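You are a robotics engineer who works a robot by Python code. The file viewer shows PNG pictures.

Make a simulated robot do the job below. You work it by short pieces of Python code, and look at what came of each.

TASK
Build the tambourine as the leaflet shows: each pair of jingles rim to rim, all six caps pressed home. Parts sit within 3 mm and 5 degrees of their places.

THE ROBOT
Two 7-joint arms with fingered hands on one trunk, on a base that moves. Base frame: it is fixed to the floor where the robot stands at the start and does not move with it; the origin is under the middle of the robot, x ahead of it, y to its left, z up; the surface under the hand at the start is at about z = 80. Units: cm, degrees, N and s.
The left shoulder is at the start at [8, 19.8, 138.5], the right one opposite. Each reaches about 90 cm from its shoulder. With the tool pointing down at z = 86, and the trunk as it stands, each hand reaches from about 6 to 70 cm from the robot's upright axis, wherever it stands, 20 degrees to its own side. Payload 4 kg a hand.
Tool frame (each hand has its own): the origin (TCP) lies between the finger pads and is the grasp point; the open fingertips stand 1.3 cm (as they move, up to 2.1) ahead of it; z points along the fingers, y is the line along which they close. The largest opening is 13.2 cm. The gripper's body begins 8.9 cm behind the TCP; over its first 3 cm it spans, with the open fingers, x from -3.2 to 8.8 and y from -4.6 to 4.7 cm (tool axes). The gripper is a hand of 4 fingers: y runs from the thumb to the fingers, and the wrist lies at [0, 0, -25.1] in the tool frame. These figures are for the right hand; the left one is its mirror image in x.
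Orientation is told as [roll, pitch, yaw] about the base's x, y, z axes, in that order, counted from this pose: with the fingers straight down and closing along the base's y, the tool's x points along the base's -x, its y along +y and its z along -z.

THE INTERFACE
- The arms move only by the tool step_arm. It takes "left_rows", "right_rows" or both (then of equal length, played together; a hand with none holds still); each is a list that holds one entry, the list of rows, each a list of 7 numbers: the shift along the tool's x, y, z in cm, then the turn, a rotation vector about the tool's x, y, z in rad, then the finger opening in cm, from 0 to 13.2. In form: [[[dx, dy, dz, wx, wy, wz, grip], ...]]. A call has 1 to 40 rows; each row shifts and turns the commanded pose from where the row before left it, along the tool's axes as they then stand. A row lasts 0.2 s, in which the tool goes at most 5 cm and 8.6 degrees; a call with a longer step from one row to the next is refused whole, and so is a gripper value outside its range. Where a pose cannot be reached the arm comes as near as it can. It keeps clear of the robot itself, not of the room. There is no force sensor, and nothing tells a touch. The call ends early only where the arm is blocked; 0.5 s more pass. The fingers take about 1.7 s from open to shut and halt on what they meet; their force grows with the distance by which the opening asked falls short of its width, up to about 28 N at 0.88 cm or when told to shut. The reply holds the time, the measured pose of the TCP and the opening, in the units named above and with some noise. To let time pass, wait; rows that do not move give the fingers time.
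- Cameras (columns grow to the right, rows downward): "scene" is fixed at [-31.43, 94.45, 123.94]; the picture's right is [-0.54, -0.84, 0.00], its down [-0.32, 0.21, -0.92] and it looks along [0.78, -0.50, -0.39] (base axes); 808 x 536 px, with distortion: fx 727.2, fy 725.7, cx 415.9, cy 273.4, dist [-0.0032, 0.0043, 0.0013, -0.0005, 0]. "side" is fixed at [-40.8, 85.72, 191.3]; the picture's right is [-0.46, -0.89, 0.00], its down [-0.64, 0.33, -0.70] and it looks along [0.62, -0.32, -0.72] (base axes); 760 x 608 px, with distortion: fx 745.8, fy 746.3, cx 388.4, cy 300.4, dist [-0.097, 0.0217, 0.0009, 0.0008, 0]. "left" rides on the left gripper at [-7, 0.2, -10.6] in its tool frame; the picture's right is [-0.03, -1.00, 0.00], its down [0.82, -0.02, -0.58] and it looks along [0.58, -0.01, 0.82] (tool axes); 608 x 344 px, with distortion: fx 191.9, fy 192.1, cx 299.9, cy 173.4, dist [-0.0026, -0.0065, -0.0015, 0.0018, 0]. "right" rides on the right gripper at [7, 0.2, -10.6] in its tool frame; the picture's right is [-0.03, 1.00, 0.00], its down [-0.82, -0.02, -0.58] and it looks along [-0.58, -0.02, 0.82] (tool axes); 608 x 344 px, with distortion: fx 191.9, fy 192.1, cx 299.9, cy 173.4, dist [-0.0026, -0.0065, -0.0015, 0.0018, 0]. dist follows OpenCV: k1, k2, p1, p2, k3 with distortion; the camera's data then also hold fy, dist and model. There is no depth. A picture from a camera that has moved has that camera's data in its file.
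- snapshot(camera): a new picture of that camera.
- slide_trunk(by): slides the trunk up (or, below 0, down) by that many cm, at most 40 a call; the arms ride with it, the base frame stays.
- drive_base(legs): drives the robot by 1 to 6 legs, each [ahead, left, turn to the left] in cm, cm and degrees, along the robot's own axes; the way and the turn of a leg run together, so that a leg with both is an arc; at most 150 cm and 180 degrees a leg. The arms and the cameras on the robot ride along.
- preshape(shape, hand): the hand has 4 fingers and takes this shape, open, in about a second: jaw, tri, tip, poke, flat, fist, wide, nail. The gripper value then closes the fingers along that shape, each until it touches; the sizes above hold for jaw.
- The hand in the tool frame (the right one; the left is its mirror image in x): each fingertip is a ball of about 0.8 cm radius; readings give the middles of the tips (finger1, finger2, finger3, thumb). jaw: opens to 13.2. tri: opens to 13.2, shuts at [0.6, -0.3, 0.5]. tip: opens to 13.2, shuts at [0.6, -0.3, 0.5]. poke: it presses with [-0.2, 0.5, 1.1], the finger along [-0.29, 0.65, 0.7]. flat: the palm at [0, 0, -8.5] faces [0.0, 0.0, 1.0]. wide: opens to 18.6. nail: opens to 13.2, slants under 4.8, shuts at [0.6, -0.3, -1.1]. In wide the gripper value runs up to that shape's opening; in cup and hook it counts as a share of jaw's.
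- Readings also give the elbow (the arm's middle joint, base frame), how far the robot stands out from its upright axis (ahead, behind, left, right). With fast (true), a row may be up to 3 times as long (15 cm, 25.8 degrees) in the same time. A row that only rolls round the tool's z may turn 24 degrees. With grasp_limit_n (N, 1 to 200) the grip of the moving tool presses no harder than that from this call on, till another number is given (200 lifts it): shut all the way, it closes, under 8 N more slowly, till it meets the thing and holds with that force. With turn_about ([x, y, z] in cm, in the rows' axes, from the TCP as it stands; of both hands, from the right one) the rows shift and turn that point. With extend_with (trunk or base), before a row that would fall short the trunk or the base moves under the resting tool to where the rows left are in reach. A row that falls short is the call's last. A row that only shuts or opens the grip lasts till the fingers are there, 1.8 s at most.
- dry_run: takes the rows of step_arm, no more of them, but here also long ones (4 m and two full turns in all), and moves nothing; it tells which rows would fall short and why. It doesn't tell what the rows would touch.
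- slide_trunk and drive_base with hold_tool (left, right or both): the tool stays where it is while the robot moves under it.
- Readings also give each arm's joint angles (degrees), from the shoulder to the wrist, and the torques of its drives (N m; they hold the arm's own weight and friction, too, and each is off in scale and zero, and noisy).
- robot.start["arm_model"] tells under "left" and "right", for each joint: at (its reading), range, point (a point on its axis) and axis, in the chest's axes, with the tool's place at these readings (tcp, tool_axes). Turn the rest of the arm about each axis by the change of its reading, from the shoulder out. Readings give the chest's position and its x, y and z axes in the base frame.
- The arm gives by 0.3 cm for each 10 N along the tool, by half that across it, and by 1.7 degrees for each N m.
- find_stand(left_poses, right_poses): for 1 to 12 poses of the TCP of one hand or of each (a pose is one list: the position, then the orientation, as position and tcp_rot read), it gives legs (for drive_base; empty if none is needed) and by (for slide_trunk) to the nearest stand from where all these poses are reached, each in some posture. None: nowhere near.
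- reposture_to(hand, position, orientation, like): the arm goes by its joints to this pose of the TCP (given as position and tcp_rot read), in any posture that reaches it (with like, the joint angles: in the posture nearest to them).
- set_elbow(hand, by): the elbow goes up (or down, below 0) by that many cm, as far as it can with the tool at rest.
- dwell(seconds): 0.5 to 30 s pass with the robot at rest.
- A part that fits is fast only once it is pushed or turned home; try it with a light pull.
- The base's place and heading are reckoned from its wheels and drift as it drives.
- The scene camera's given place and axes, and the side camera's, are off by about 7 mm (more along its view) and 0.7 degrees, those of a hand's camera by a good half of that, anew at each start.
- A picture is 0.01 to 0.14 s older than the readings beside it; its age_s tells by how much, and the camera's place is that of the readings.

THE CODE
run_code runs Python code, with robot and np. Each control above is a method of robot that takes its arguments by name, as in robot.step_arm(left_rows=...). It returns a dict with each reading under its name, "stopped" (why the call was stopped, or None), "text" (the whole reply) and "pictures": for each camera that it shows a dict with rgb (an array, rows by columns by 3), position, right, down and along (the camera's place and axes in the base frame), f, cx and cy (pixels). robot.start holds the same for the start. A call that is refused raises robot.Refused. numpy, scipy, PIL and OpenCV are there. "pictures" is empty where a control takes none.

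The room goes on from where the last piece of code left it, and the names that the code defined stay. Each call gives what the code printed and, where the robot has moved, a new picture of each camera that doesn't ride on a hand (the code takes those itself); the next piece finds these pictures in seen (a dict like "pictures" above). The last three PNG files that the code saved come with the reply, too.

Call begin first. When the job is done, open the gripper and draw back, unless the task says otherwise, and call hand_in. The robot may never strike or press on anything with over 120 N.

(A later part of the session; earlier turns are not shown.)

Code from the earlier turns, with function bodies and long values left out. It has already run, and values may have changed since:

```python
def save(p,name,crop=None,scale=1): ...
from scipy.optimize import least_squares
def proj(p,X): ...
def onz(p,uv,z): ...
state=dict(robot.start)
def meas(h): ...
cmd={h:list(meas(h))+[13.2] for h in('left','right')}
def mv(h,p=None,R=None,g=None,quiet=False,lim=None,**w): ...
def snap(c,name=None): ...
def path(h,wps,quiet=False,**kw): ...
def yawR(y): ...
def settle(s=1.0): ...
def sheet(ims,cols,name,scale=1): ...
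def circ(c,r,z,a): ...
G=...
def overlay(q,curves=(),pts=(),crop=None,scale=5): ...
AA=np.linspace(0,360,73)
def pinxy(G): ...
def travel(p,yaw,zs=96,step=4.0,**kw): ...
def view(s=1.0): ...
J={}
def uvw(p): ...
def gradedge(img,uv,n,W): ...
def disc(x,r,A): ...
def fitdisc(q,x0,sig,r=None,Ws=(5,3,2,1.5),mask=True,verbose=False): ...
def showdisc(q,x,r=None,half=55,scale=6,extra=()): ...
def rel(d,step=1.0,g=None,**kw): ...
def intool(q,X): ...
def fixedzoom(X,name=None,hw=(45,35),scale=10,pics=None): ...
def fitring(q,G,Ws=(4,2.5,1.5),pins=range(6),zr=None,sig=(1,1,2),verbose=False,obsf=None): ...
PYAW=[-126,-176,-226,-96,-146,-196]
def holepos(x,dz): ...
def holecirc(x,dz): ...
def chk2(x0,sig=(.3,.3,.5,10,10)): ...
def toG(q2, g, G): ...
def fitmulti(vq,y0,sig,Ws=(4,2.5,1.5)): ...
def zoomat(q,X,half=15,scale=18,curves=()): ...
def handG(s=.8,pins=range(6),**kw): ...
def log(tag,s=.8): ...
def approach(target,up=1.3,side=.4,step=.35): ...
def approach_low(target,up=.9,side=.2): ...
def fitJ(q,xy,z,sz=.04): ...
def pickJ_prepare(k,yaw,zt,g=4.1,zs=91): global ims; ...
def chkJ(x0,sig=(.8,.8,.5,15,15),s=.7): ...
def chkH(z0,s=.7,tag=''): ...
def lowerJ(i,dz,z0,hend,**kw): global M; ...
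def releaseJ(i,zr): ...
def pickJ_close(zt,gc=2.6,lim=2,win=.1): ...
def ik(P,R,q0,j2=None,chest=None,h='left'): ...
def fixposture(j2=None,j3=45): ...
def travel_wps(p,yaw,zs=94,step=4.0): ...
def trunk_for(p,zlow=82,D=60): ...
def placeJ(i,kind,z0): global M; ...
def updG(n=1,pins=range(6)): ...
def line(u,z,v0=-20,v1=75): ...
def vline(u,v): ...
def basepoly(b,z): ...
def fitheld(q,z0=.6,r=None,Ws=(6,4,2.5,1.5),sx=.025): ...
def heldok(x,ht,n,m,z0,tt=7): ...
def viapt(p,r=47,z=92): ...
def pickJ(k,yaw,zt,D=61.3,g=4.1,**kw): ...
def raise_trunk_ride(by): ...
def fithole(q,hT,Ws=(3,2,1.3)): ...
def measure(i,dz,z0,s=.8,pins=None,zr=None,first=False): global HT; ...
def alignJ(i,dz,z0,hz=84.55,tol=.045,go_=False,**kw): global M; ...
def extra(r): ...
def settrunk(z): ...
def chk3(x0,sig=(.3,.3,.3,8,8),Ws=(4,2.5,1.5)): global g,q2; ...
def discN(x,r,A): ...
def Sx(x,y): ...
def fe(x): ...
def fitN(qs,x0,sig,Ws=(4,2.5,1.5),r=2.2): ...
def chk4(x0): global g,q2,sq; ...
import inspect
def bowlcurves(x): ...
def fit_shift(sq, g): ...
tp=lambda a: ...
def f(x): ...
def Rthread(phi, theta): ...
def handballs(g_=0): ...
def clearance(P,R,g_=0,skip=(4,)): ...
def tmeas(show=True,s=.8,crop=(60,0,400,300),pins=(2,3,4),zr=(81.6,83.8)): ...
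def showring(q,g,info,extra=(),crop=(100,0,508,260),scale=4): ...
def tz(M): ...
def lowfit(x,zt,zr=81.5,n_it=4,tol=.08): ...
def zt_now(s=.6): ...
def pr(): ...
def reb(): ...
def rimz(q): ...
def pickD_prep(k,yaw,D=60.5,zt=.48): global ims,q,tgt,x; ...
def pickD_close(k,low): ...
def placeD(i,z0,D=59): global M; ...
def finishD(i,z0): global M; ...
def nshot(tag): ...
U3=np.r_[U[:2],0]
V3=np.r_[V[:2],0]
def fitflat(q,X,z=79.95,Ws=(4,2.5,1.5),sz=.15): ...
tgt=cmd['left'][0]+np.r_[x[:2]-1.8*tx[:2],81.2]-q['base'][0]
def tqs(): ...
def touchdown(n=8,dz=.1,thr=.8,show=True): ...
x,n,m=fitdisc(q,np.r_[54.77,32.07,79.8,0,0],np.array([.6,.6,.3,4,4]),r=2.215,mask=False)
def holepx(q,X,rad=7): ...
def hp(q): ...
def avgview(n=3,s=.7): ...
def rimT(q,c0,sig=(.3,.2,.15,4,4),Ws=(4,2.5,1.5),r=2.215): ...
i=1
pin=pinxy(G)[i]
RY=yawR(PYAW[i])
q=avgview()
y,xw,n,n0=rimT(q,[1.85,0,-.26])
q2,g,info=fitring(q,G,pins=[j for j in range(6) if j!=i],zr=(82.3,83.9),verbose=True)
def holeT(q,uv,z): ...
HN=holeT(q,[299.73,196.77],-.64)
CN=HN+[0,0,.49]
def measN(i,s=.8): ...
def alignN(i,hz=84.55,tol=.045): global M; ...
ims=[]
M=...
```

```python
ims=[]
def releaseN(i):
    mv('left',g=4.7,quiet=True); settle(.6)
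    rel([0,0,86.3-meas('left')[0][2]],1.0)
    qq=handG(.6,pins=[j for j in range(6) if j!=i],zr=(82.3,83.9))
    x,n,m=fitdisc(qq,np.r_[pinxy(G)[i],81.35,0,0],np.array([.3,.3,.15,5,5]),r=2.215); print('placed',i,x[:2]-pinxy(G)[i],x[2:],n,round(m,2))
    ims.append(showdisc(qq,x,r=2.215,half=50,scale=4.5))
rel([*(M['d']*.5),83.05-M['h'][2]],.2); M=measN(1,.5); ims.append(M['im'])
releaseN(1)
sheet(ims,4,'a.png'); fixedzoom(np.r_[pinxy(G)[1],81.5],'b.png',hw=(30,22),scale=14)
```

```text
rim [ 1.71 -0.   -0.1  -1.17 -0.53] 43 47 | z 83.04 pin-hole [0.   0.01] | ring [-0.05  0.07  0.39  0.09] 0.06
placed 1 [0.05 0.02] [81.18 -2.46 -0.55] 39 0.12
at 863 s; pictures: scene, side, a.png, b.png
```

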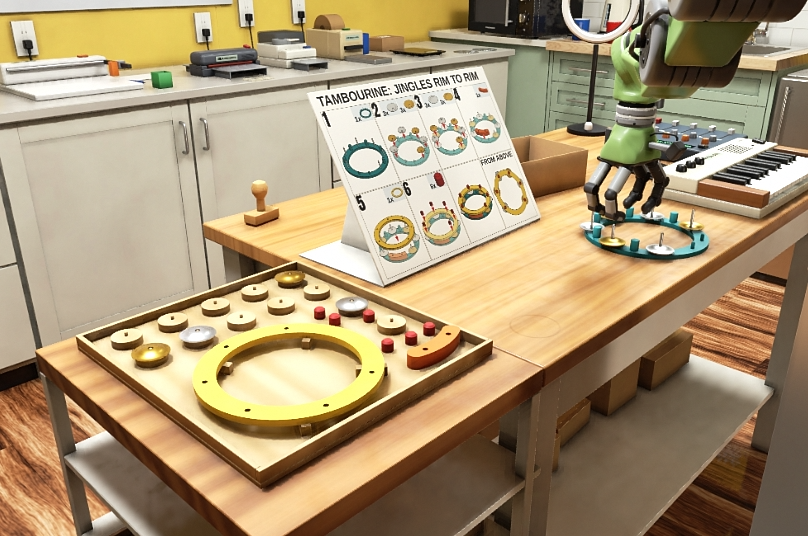

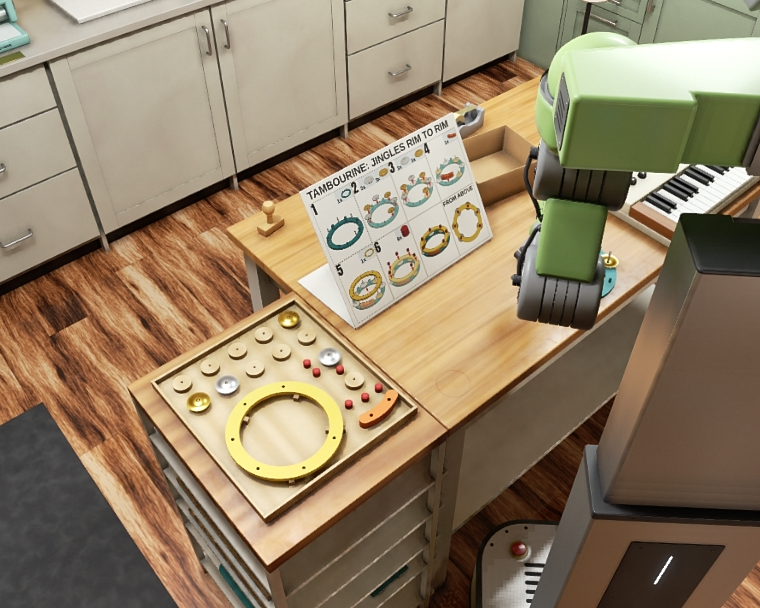

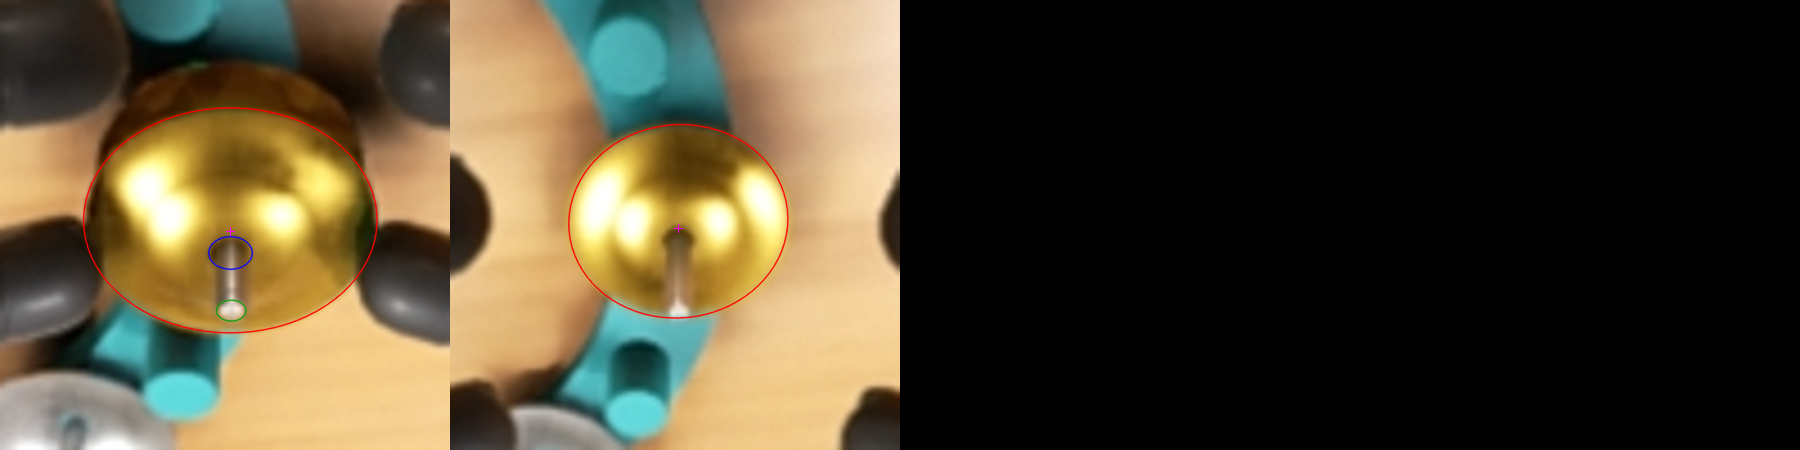

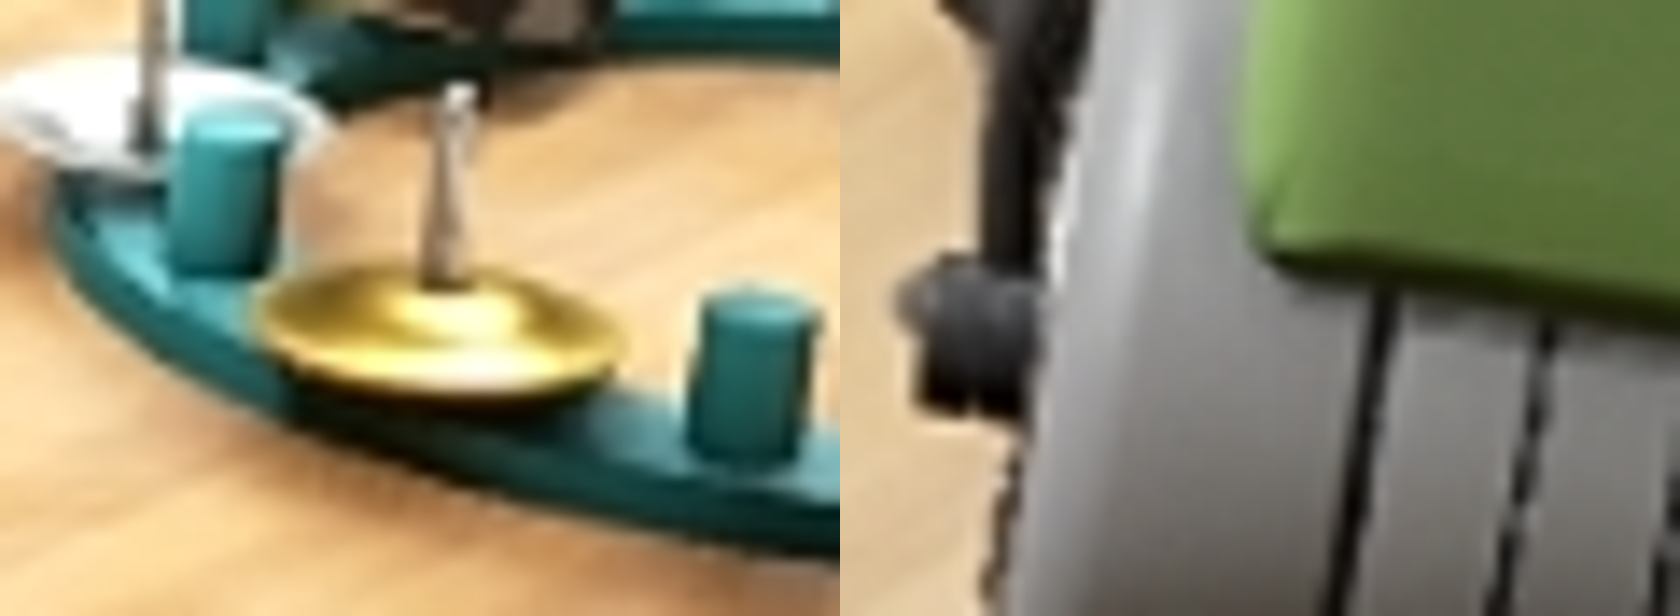

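```python
def rimN(q,c0,tilt=.5,Ws=(4,2.5,1.5),sig=(.3,.3,.3)):
    q_=dict(q); q_['rgb']=255*(q['rgb']/255.)**.8
    return rimT(q_,c0,sig=tuple(sig)+(tilt,tilt),Ws=Ws)
def pickN_prep(k,yaw,D=60.5,zt=-.38,g_=3.9):
    global ims,q,x,tgt
    mv('left',g=g_,quiet=True)
    tz=trunk_for(J[k],D=D); low=tz<state['chest position'][2]-1
    if low: travel(viapt(J[k]),yaw,zs=92); settrunk(tz); reb()
    travel([*J[k][:2],85],yaw,zs=90)
    q=view(.8); x,n,m=fitdisc(q,np.r_[J[k][:2]+[.1,0],81.55,0,0],np.array([.6,.6,.04,.3,.3]),r=2.215,mask=False); print(k,'hover fit',x,n,round(m,2),'hand',q['base'][0],state['left_joint angles'])
    ims=[showdisc(q,x,r=2.215,half=60,scale=4)]
    assert np.linalg.norm(x[:2]-J[k][:2])<.5 and m<.35
    tgt=cmd['left'][0]+np.r_[x[:2],82.4]-q['base'][0]
    tq0=None
    for it in range(7):
        approach_low(tgt); q=avgview(2,.8); y,xw,n,n0=rimN(q,intool(q,x[:3])); P,R=q['base']; x=xw
        if tq0 is None: tq0=tqs()
        dt=tqs()-tq0
        print(' low',y,n,n0,'rim z',xw[2].round(2),'hand',P,'dtq',dt)
        assert n>25
        e=R@np.array([y[0]-.01,y[1],0]); e[2]=zt-y[2]
        if it==0: e[2]+=.15
        if dt[1:].sum()<-.9: print('touch?'); break
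        if np.linalg.norm(e[:2])<.1 and abs(e[2])<.05: break
        tgt=tgt+e*np.array([.8,.8,.9 if it else 1])
    ims.append(showdisc(q,x,r=2.215,half=60,scale=4)); return low
k='sd1'; rel([0,0,3],2)
low=pickN_prep(k,-76)
sheet(ims,4,'a.png'); fixedzoom(x[:3],'b.png',hw=(60,40),scale=7)
```

```text
sd1 hover fit [48.06 53.47 81.53 -0.12  0.04] 34 0.14 hand [48.14 53.46 85.15] [66.9, -21.5, 72.9, 36.2, 34.0, -106.2, 11.7]
 low [-0.18  0.07  0.79 -0.55 -0.49] 37 39 rim z 81.56 hand [47.84 53.68 82.36] dtq [0. 0. 0.]
 low [ 0.03  0.06 -0.35 -0.73  0.16] 38 44 rim z 81.49 hand [47.97 53.57 81.14] dtq [ 0.06 -0.01  0.01]
at 875 s; pictures: scene, side, a.png, b.png
```

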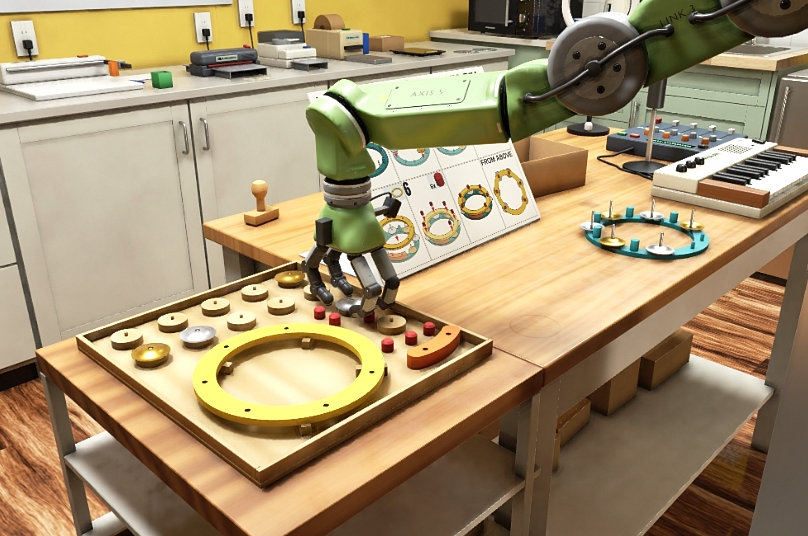

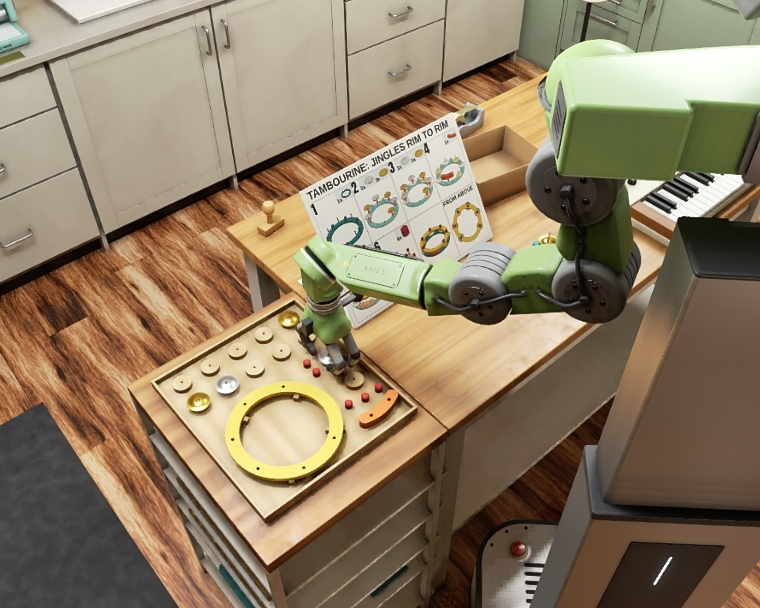

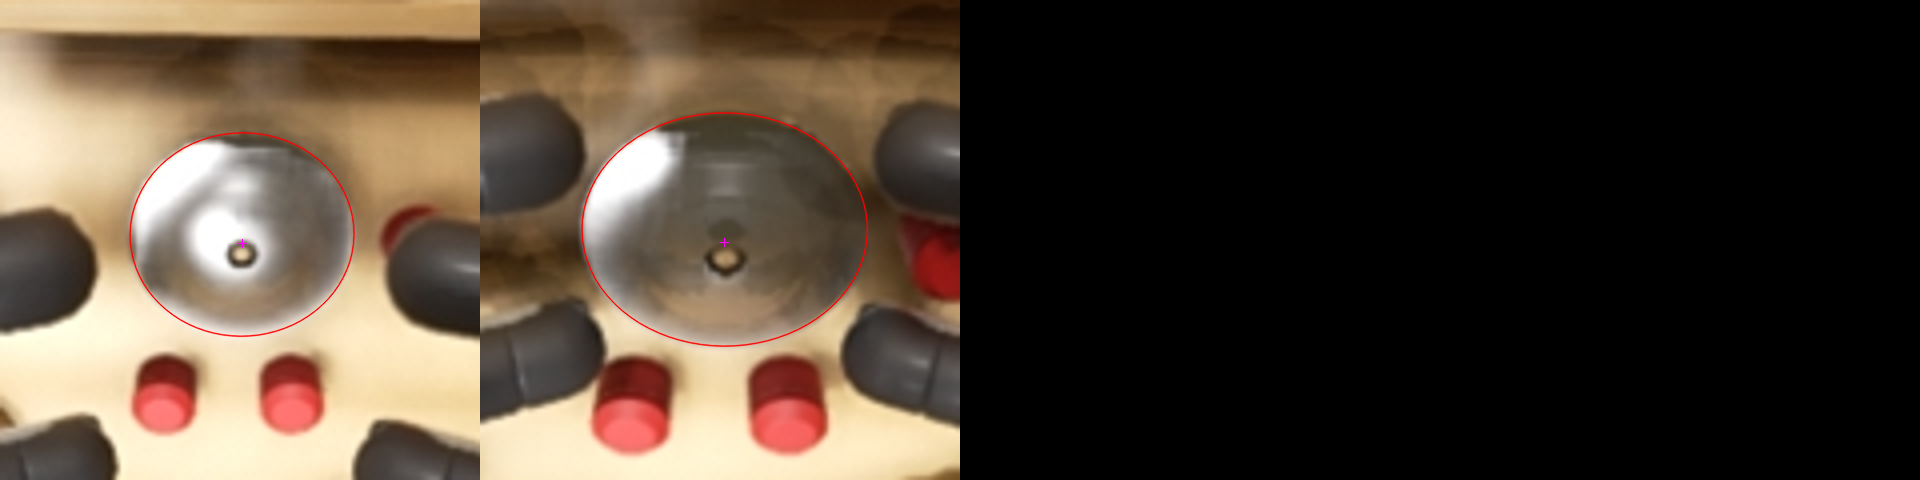

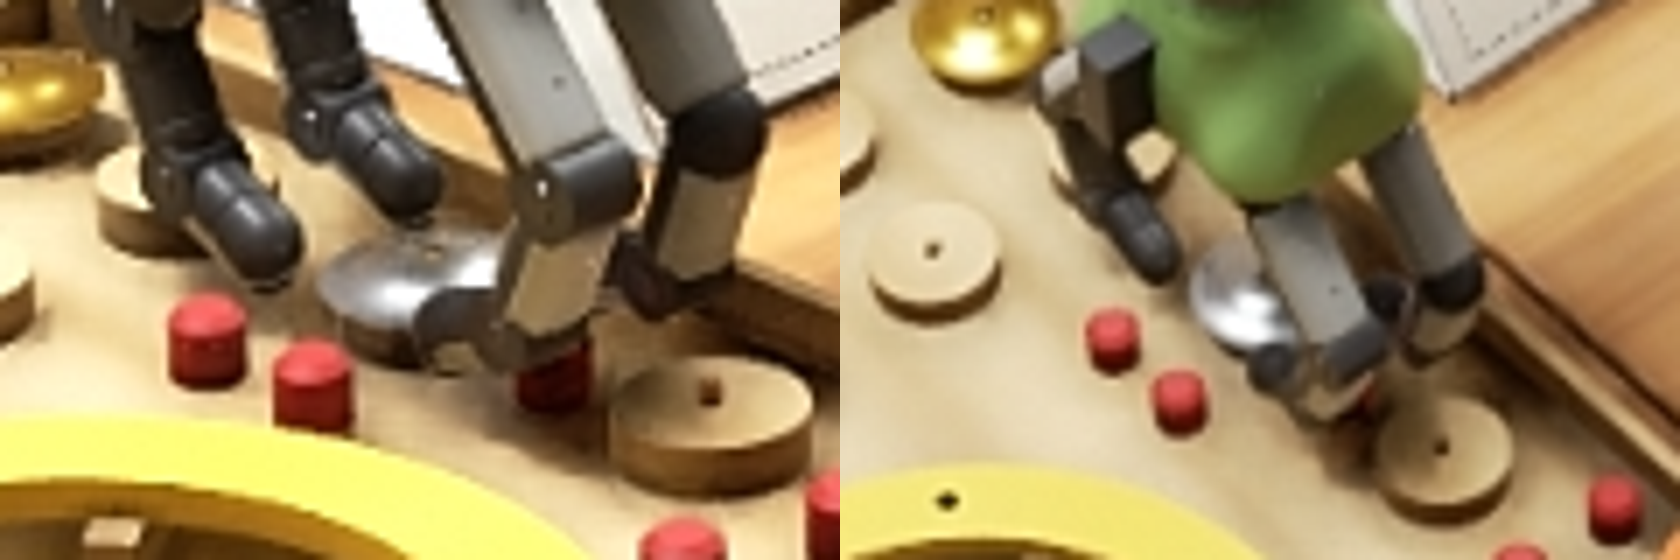

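```python
def chkN(tag,c0=(0,0,-.33),s=.7):
    q=avgview(2,s); y,xw,n,n0=rimN(q,c0,tilt=4,sig=(.15,.15,.2)); print(tag,state['left_grip_width'],np.array(state['left_fingertips'])[:,1:].T.ravel(),'hand',q['base'][0],'rim',y,n,n0)
    ims.append(showdisc(q,xw,r=2.215,half=60,scale=4)); return q,y,n
ims=[]
mv('left',g=3.2,lim=2,quiet=True); settle(.5)
mv('left',g=1.9,lim=2,quiet=True); q,y,n=chkN('closed')
rel([0,0,.35],.12); q,y,n=chkN('lift.35')
rel([0,0,.6],.2); q,y,n=chkN('lift.95')
sheet(ims,4,'a.png'); fixedzoom(q['base'][0],'b.png',hw=(45,30),scale=10)
```

```text
closed 2.17 [ 1.77  1.83 -1.83 -1.86 -1.14 -1.08 -1.09 -1.09] hand [48.04 53.45 81.23] rim [-0.04  0.02 -0.35 -2.19 -0.67] 28 28
lift.35 2.14 [ 1.77  1.83 -1.83 -1.86 -1.14 -1.08 -1.09 -1.09] hand [47.92 53.39 81.62] rim [-0.02  0.02 -0.31 -2.14 -0.86] 26 26
lift.95 2.14 [ 1.77  1.83 -1.83 -1.86 -1.14 -1.08 -1.09 -1.09] hand [47.88 53.49 82.14] rim [ 0.08  0.03 -0.19  0.75  1.22] 20 21
at 882 s; pictures: scene, side, a.png, b.png
```

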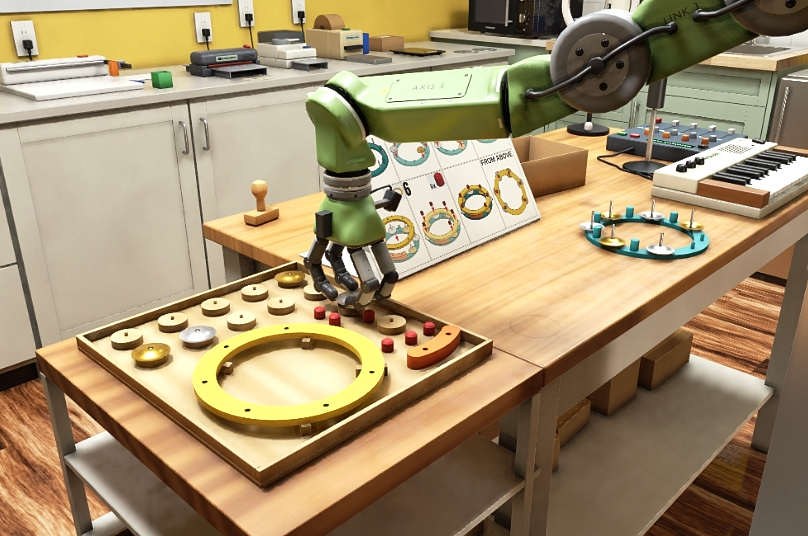

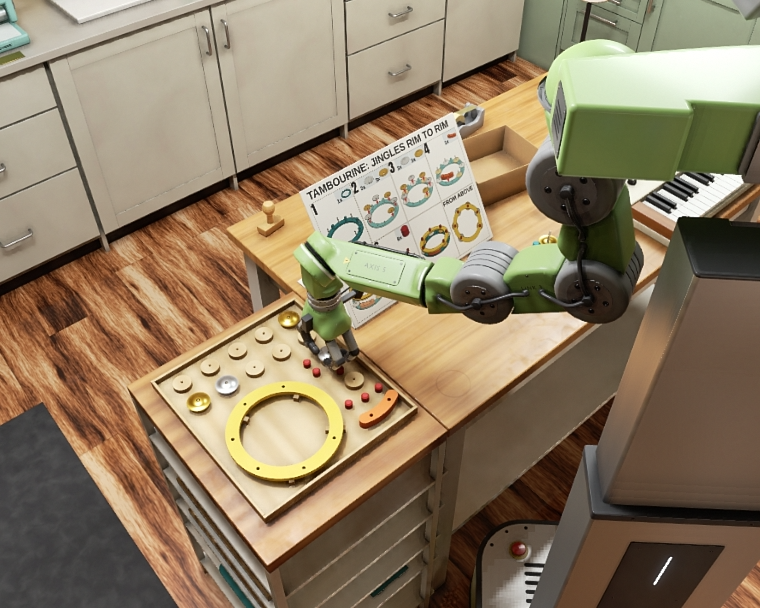

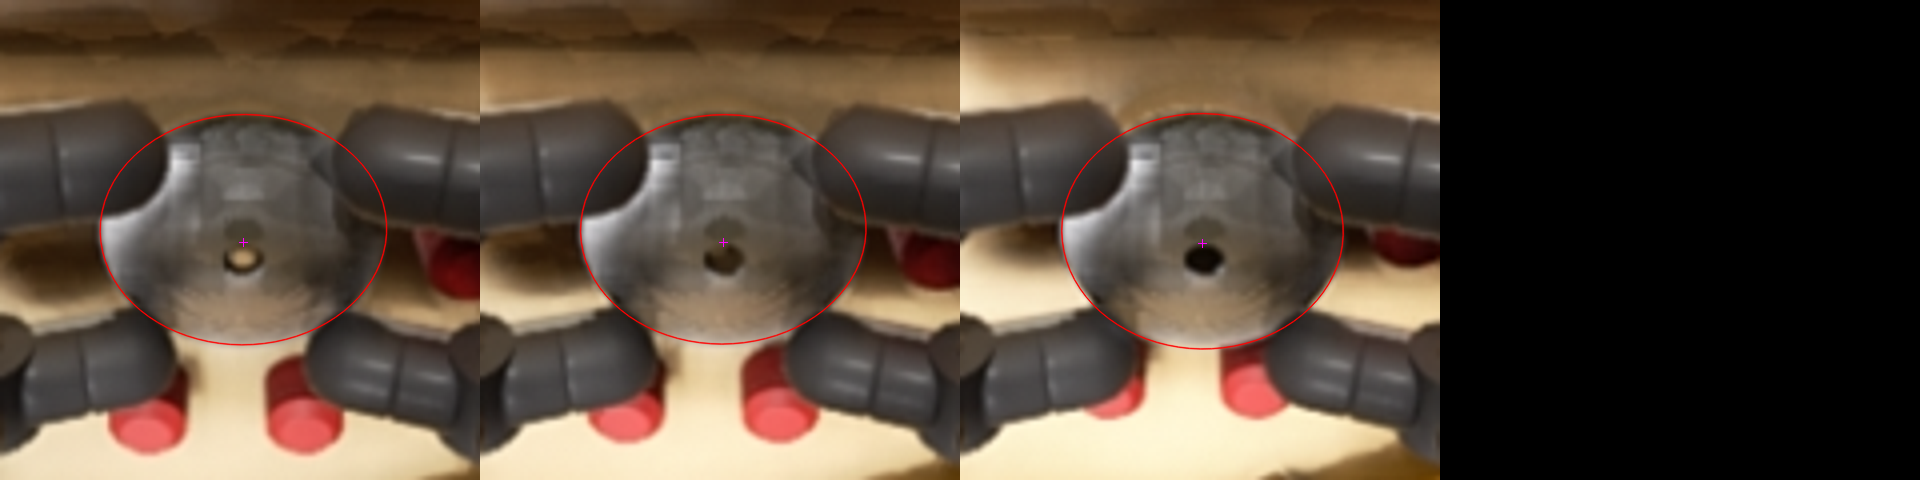

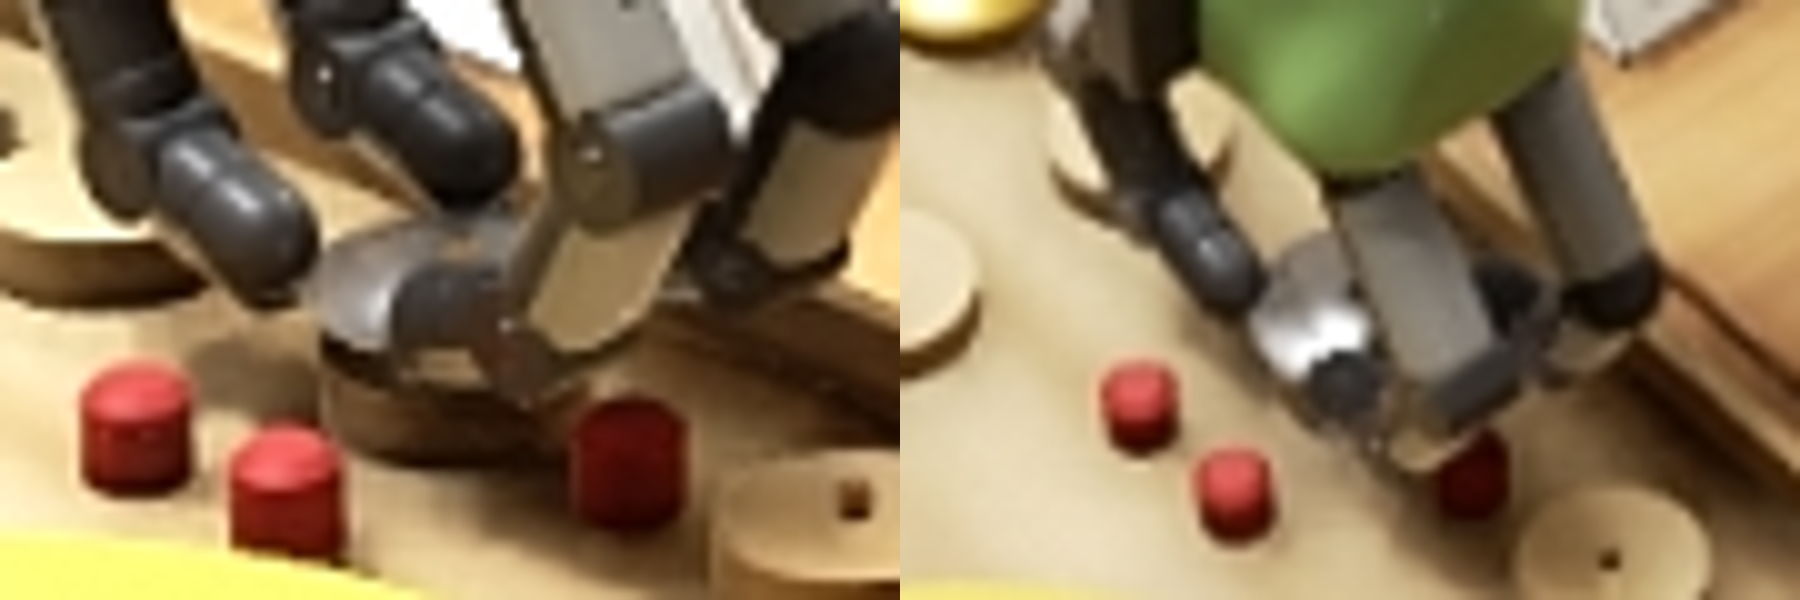

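```python
def setHN(q):
    global HN,CN
    P,R=q['base']; uv=holepx(q,P+R@np.array([0,0,-.8]))
    a,b=holeT(q,uv,-.6),holeT(q,uv,-1.0); s=(0.012-a[0])/(b[0]-a[0]); Hs=a+s*(b-a)
    HN=holeT(q,uv,(Hs[2]+(-.79))/2); CN=HN+[0,0,.49]; print('hole px',uv,'sym',Hs,'HN',HN)
setHN(q)
def placeN(i,D=58.5):
    travel([*pinxy(G)[i],89],PYAW[i],zs=90,step=2.5)
    zt=trunk_for(pinxy(G)[i],zlow=82.5,D=D)
    if zt<state['chest position'][2]-1: settrunk(zt); reb()
    path('left',[dict(p=[*pinxy(G)[i],85.6],step=1)],quiet=True); print(state['left_joint angles'],state['left_elbow'])
    return alignN(i)
def finishN(i):
    global M
    for hz in (84.15,83.55):
        rel([0,0,hz-M['h'][2]],.15); M=measN(i,.6); ims.append(overlay(M['q'],crop=(255,125,345,215),scale=5))
        if not M['ok']: return False
    rel([*(M['d']*.5),82.9-M['h'][2]],.2); M=measN(i,.5); ims.append(M['im'])
    if not M['ok']: return False
    releaseN(i); rel([0,0,3],2)
    if state['chest position'][2]<138: settrunk(139.5); reb()
    return True
_al=alignN
def alignN(i,**kw):
    r=_al(i,**kw)
    if r: ims[-1]=overlay(M['q'],crop=(275,148,325,198),scale=9)
    return r
ims=[]; rel([0,0,3],1.2); print(placeN(4)); sheet(ims,4,'a.png')
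```

```text
hole px [300.46 177.25] sym [ 0.01  0.01 -0.71] HN [-0.02  0.01 -0.75]
 trunk 124.99 hand err [-0.17 -0.25  0.26] [-17.4, 30.0, 54.6, 16.3, 44.0, -125.2, 36.4]
[-17.1, 28.8, 49.9, 19.4, 41.5, -121.0, 33.6] [32.85, 11.66, 110.27]
 rim [ 0.02 -0.02 -0.25  0.6  -0.17] 26 29 | z 86.36 pin-hole [-0.02 -0.16] | ring [-0.05 -0.06  0.5  -0.05] 0.1
 rim [ 0.04 -0.02 -0.21  0.84 -1.51] 22 22 | z 84.66 pin-hole [ 0.04 -0.05] | ring [-0.09 -0.02  0.52 -0.07] 0.07
 rim [ 0.05 -0.01 -0.21  0.98 -1.02] 23 23 | z 84.58 pin-hole [-0.06  0.03] | ring [ 0.01 -0.12  0.54 -0.07] 0.08
 rim [ 0.04 -0.02 -0.21  0.86 -1.57] 25 27 | z 84.66 pin-hole [-0. -0.] | ring [-0.03 -0.07  0.49 -0.1 ] 0.07
True
at 906 s; pictures: scene, side, a.png
```

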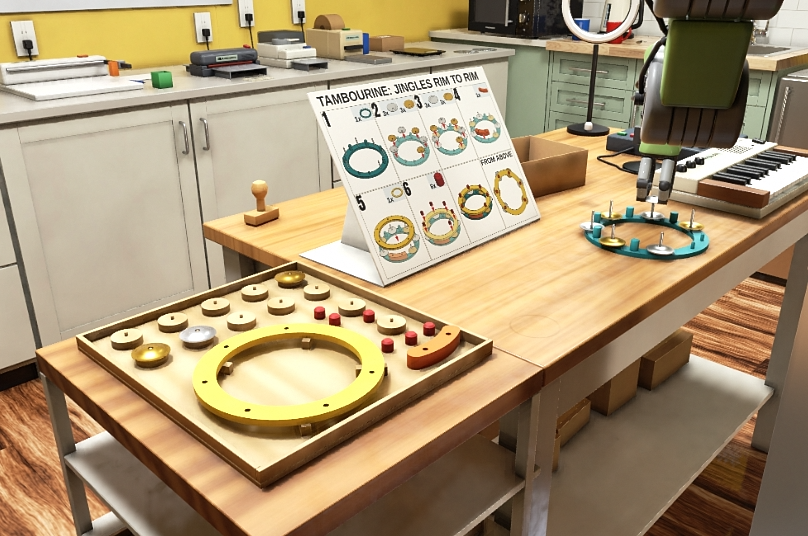

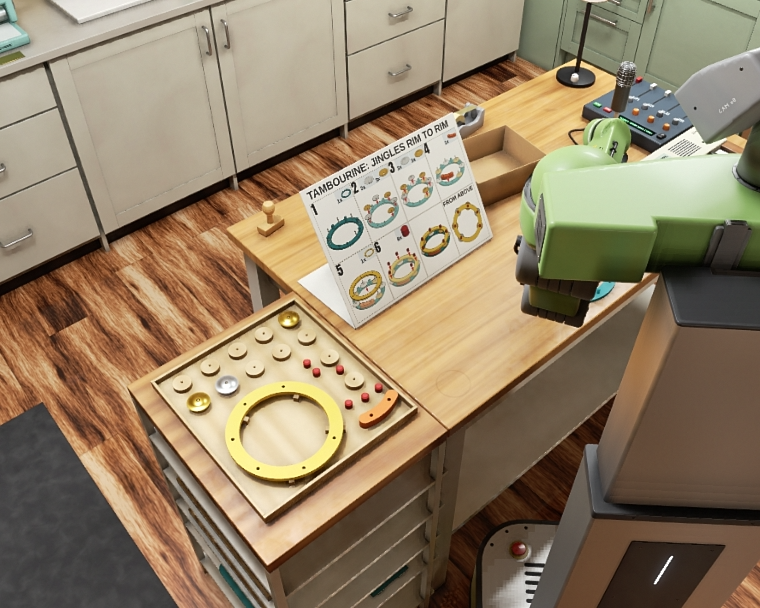

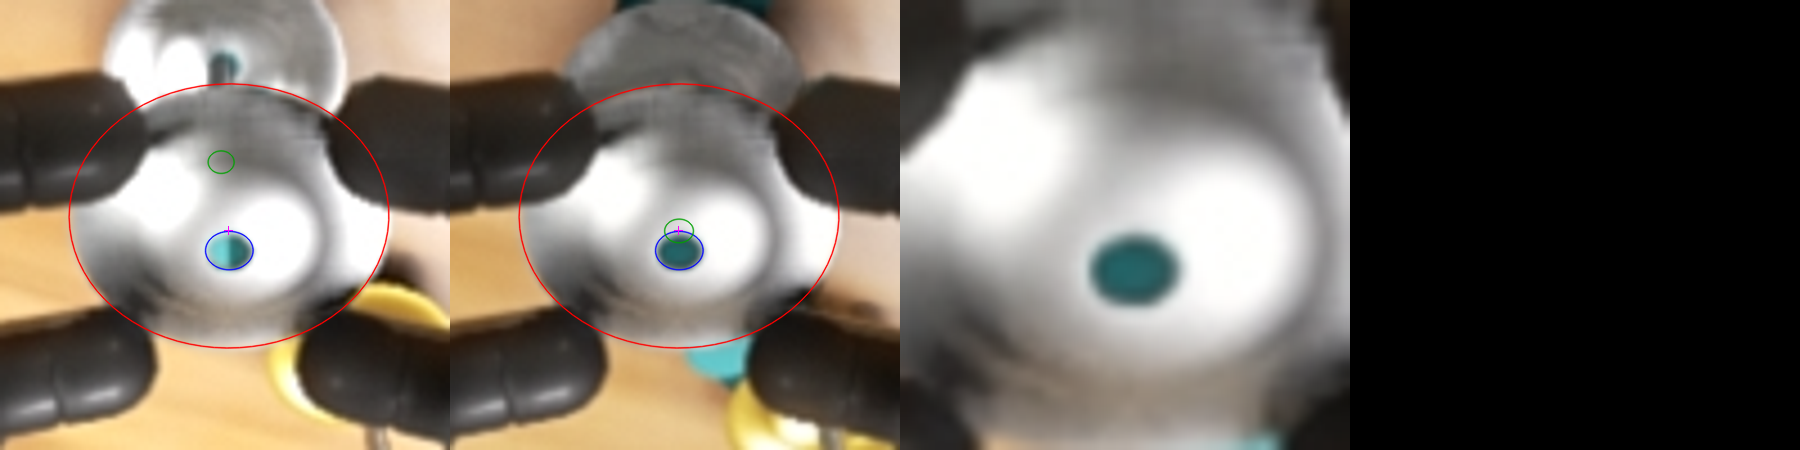

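```python
ims=[]; HN=np.array([.01,.0,-.71]); CN=HN+[0,0,.49]
print(finishN(4)); sheet(ims,4,'a.png')
```

```text
rim [ 0.04 -0.01 -0.22  0.86 -0.69] 18 20 | z 84.05 pin-hole [-0.02 -0.02] | ring [-0.04 -0.08  0.27 -0.01] 0.08
False
at 908 s; pictures: scene, side, a.png
```

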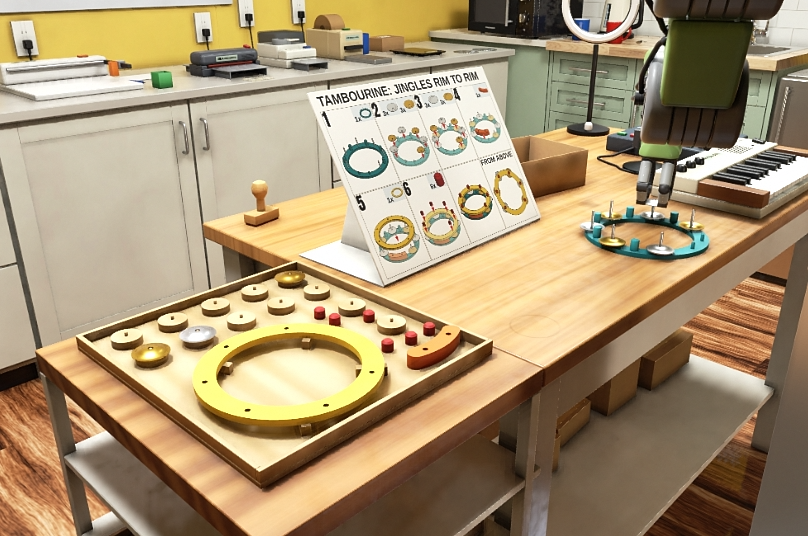

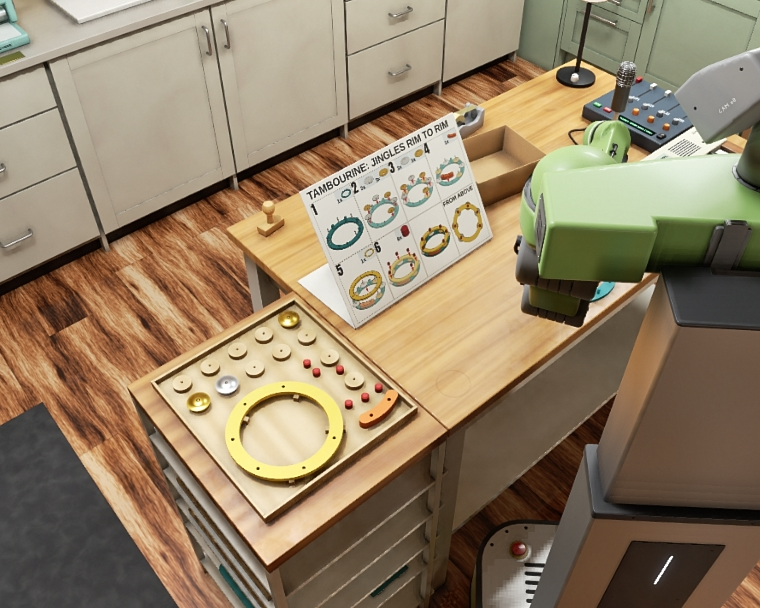

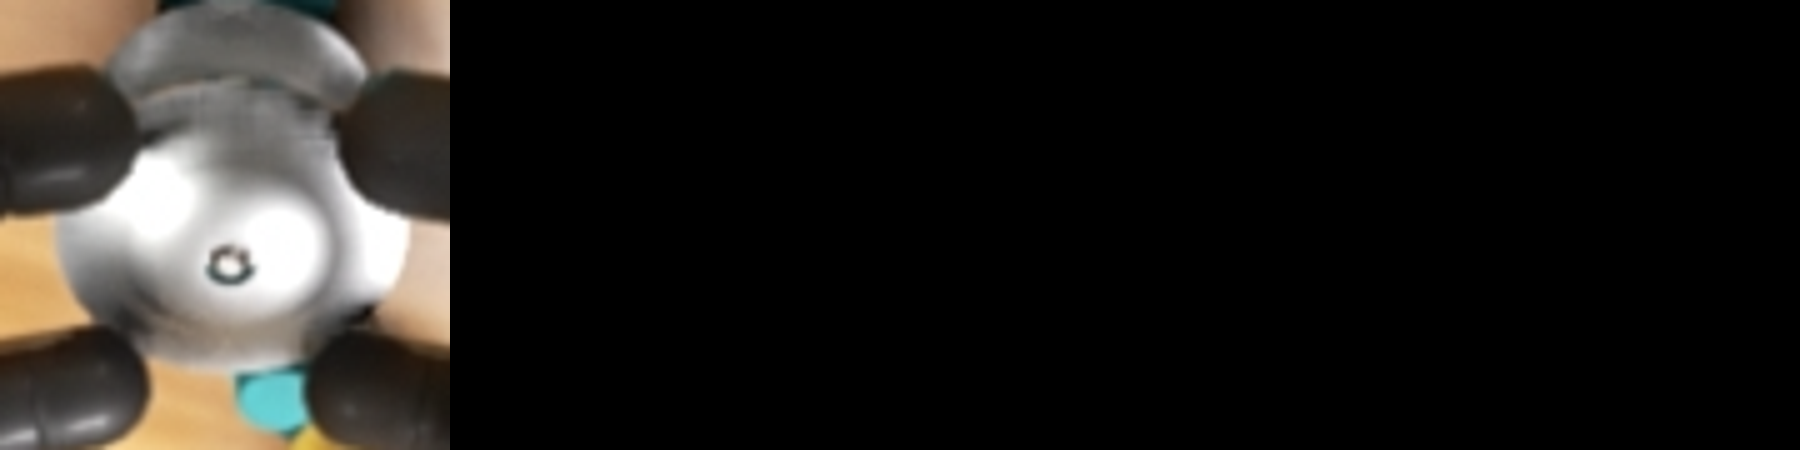

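```python
src=inspect.getsource(measN).replace('n>=20','n>=11'); exec(src)
def finishN(i,steps=(84.15,83.55)):
    global M
    for hz in steps:
        rel([0,0,hz-M['h'][2]],.15); M=measN(i,.6); ims.append(overlay(M['q'],crop=(255,125,345,215),scale=5))
        if not M['ok']: return False
    rel([*(M['d']*.5),82.9-M['h'][2]],.2); M=measN(i,.5); ims.append(M['im'])
    if not M['ok']: return False
    releaseN(i); rel([0,0,3],2)
    if state['chest position'][2]<138: settrunk(139.5); reb()
    return True
ims=[]; print(finishN(4,(83.55,))); sheet(ims,4,'a.png')
```

```text
rim [ 0.04  0.02 -0.23  2.22  0.83] 22 23 | z 83.53 pin-hole [ 0.02 -0.02] | ring [-0.15 -0.03  0.15 -0.05] 0.09
 rim [ 0.04 -0.01 -0.21  1.3  -0.7 ] 27 28 | z 82.95 pin-hole [-0.07  0.01] | ring [-0.08 -0.02 -0.01 -0.04] 0.08
placed 4 [-0.04  0.03] [81.28 -1.26 -2.26] 75 0.08
 trunk 139.09 hand err [-0.14  0.   -0.1 ] [-17.4, 34.9, 34.2, 11.7, 29.3, -96.5, 21.6]
True
at 921 s; pictures: scene, side, a.png
```

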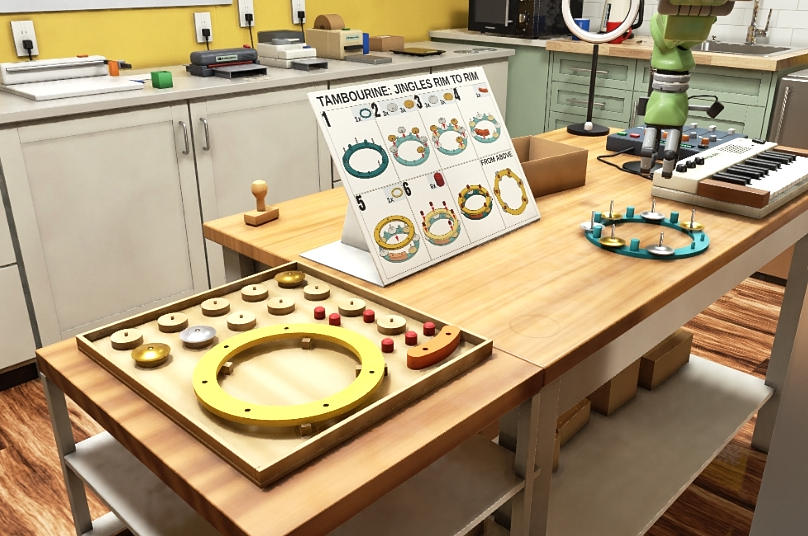

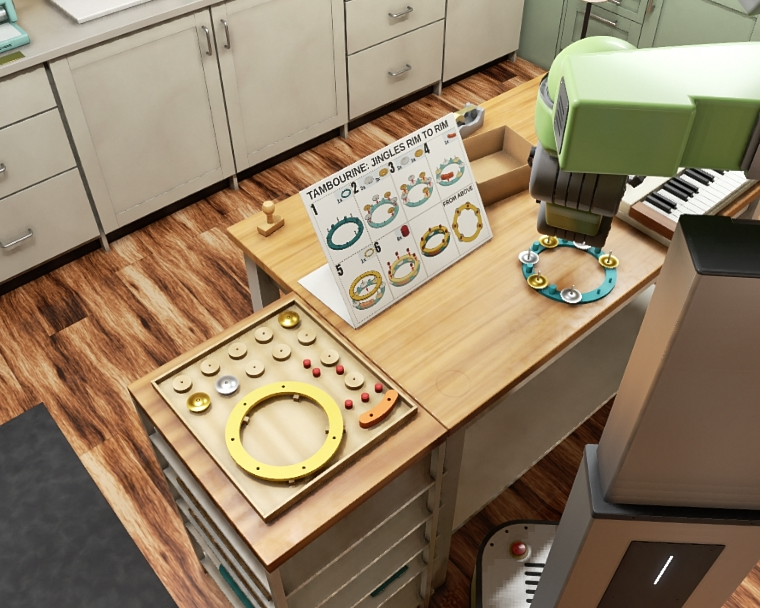

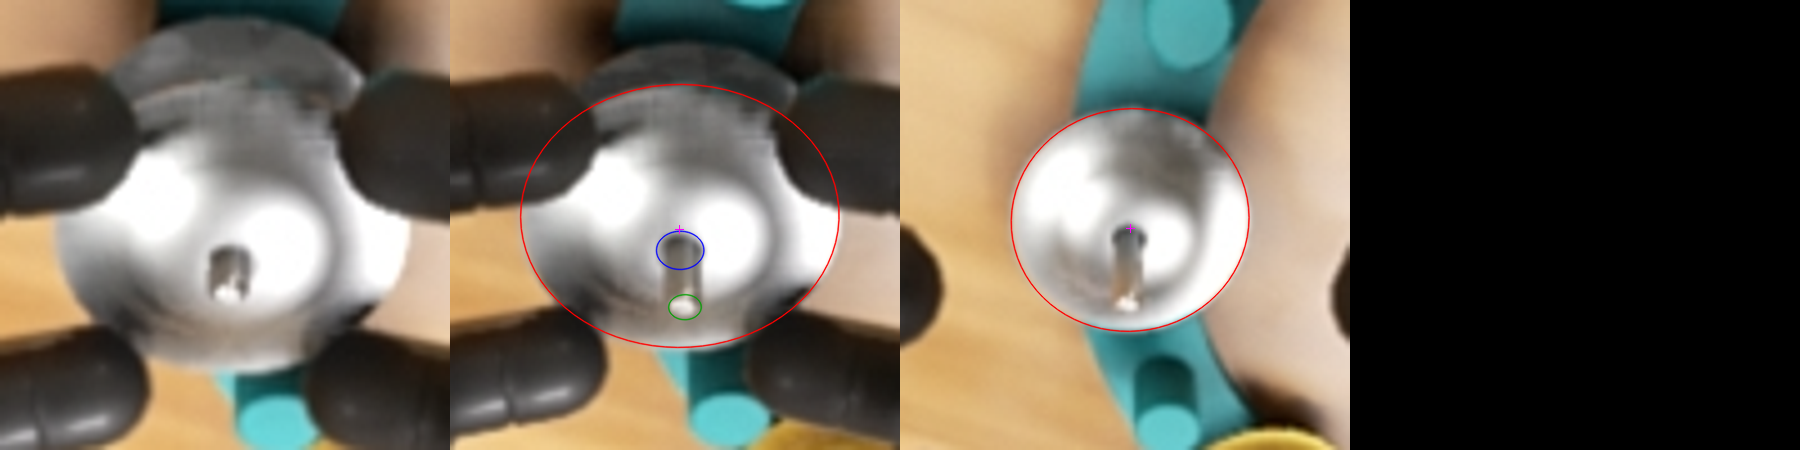

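```python
k='gd1'; low=pickN_prep(k,-76,D=61.5)
sheet(ims,4,'a.png'); fixedzoom(x[:3],'b.png',hw=(75,50),scale=6)
```

```text
trunk 123.58 hand err [-0.06  0.01 -0.28] [87.3, 0.2, 84.6, 27.2, 59.3, -146.4, 16.7]
gd1 hover fit [48.78 79.66 81.53  0.05 -0.02] 69 0.07 hand [48.93 79.51 84.94] [87.2, 41.6, 33.9, 20.7, 40.6, -118.6, -2.1]
 low [-0.03 -0.02  0.97 -0.24 -0.24] 63 66 rim z 81.48 hand [48.79 79.72 82.45] dtq [0. 0. 0.]
 low [ 0.03  0.03 -0.23 -0.31 -0.31] 60 60 rim z 81.52 hand [48.74 79.59 81.29] dtq [-0.12 -0.06  0.13]
 low [-0.01  0.01 -0.45 -0.4  -0.03] 57 58 rim z 81.54 hand [48.91 79.6  81.09] dtq [ 0.08 -0.13  0.09]
 low [ 0.02 -0.02 -0.3  -0.28  0.07] 53 56 rim z 81.49 hand [48.8  79.5  81.19] dtq [ 0.01 -0.02  0.03]
 low [ 0.03  0.   -0.41 -0.32 -0.21] 61 63 rim z 81.51 hand [48.87 79.58 81.1 ] dtq [0.04 0.02 0.  ]
at 949 s; pictures: scene, side, a.png, b.png
```

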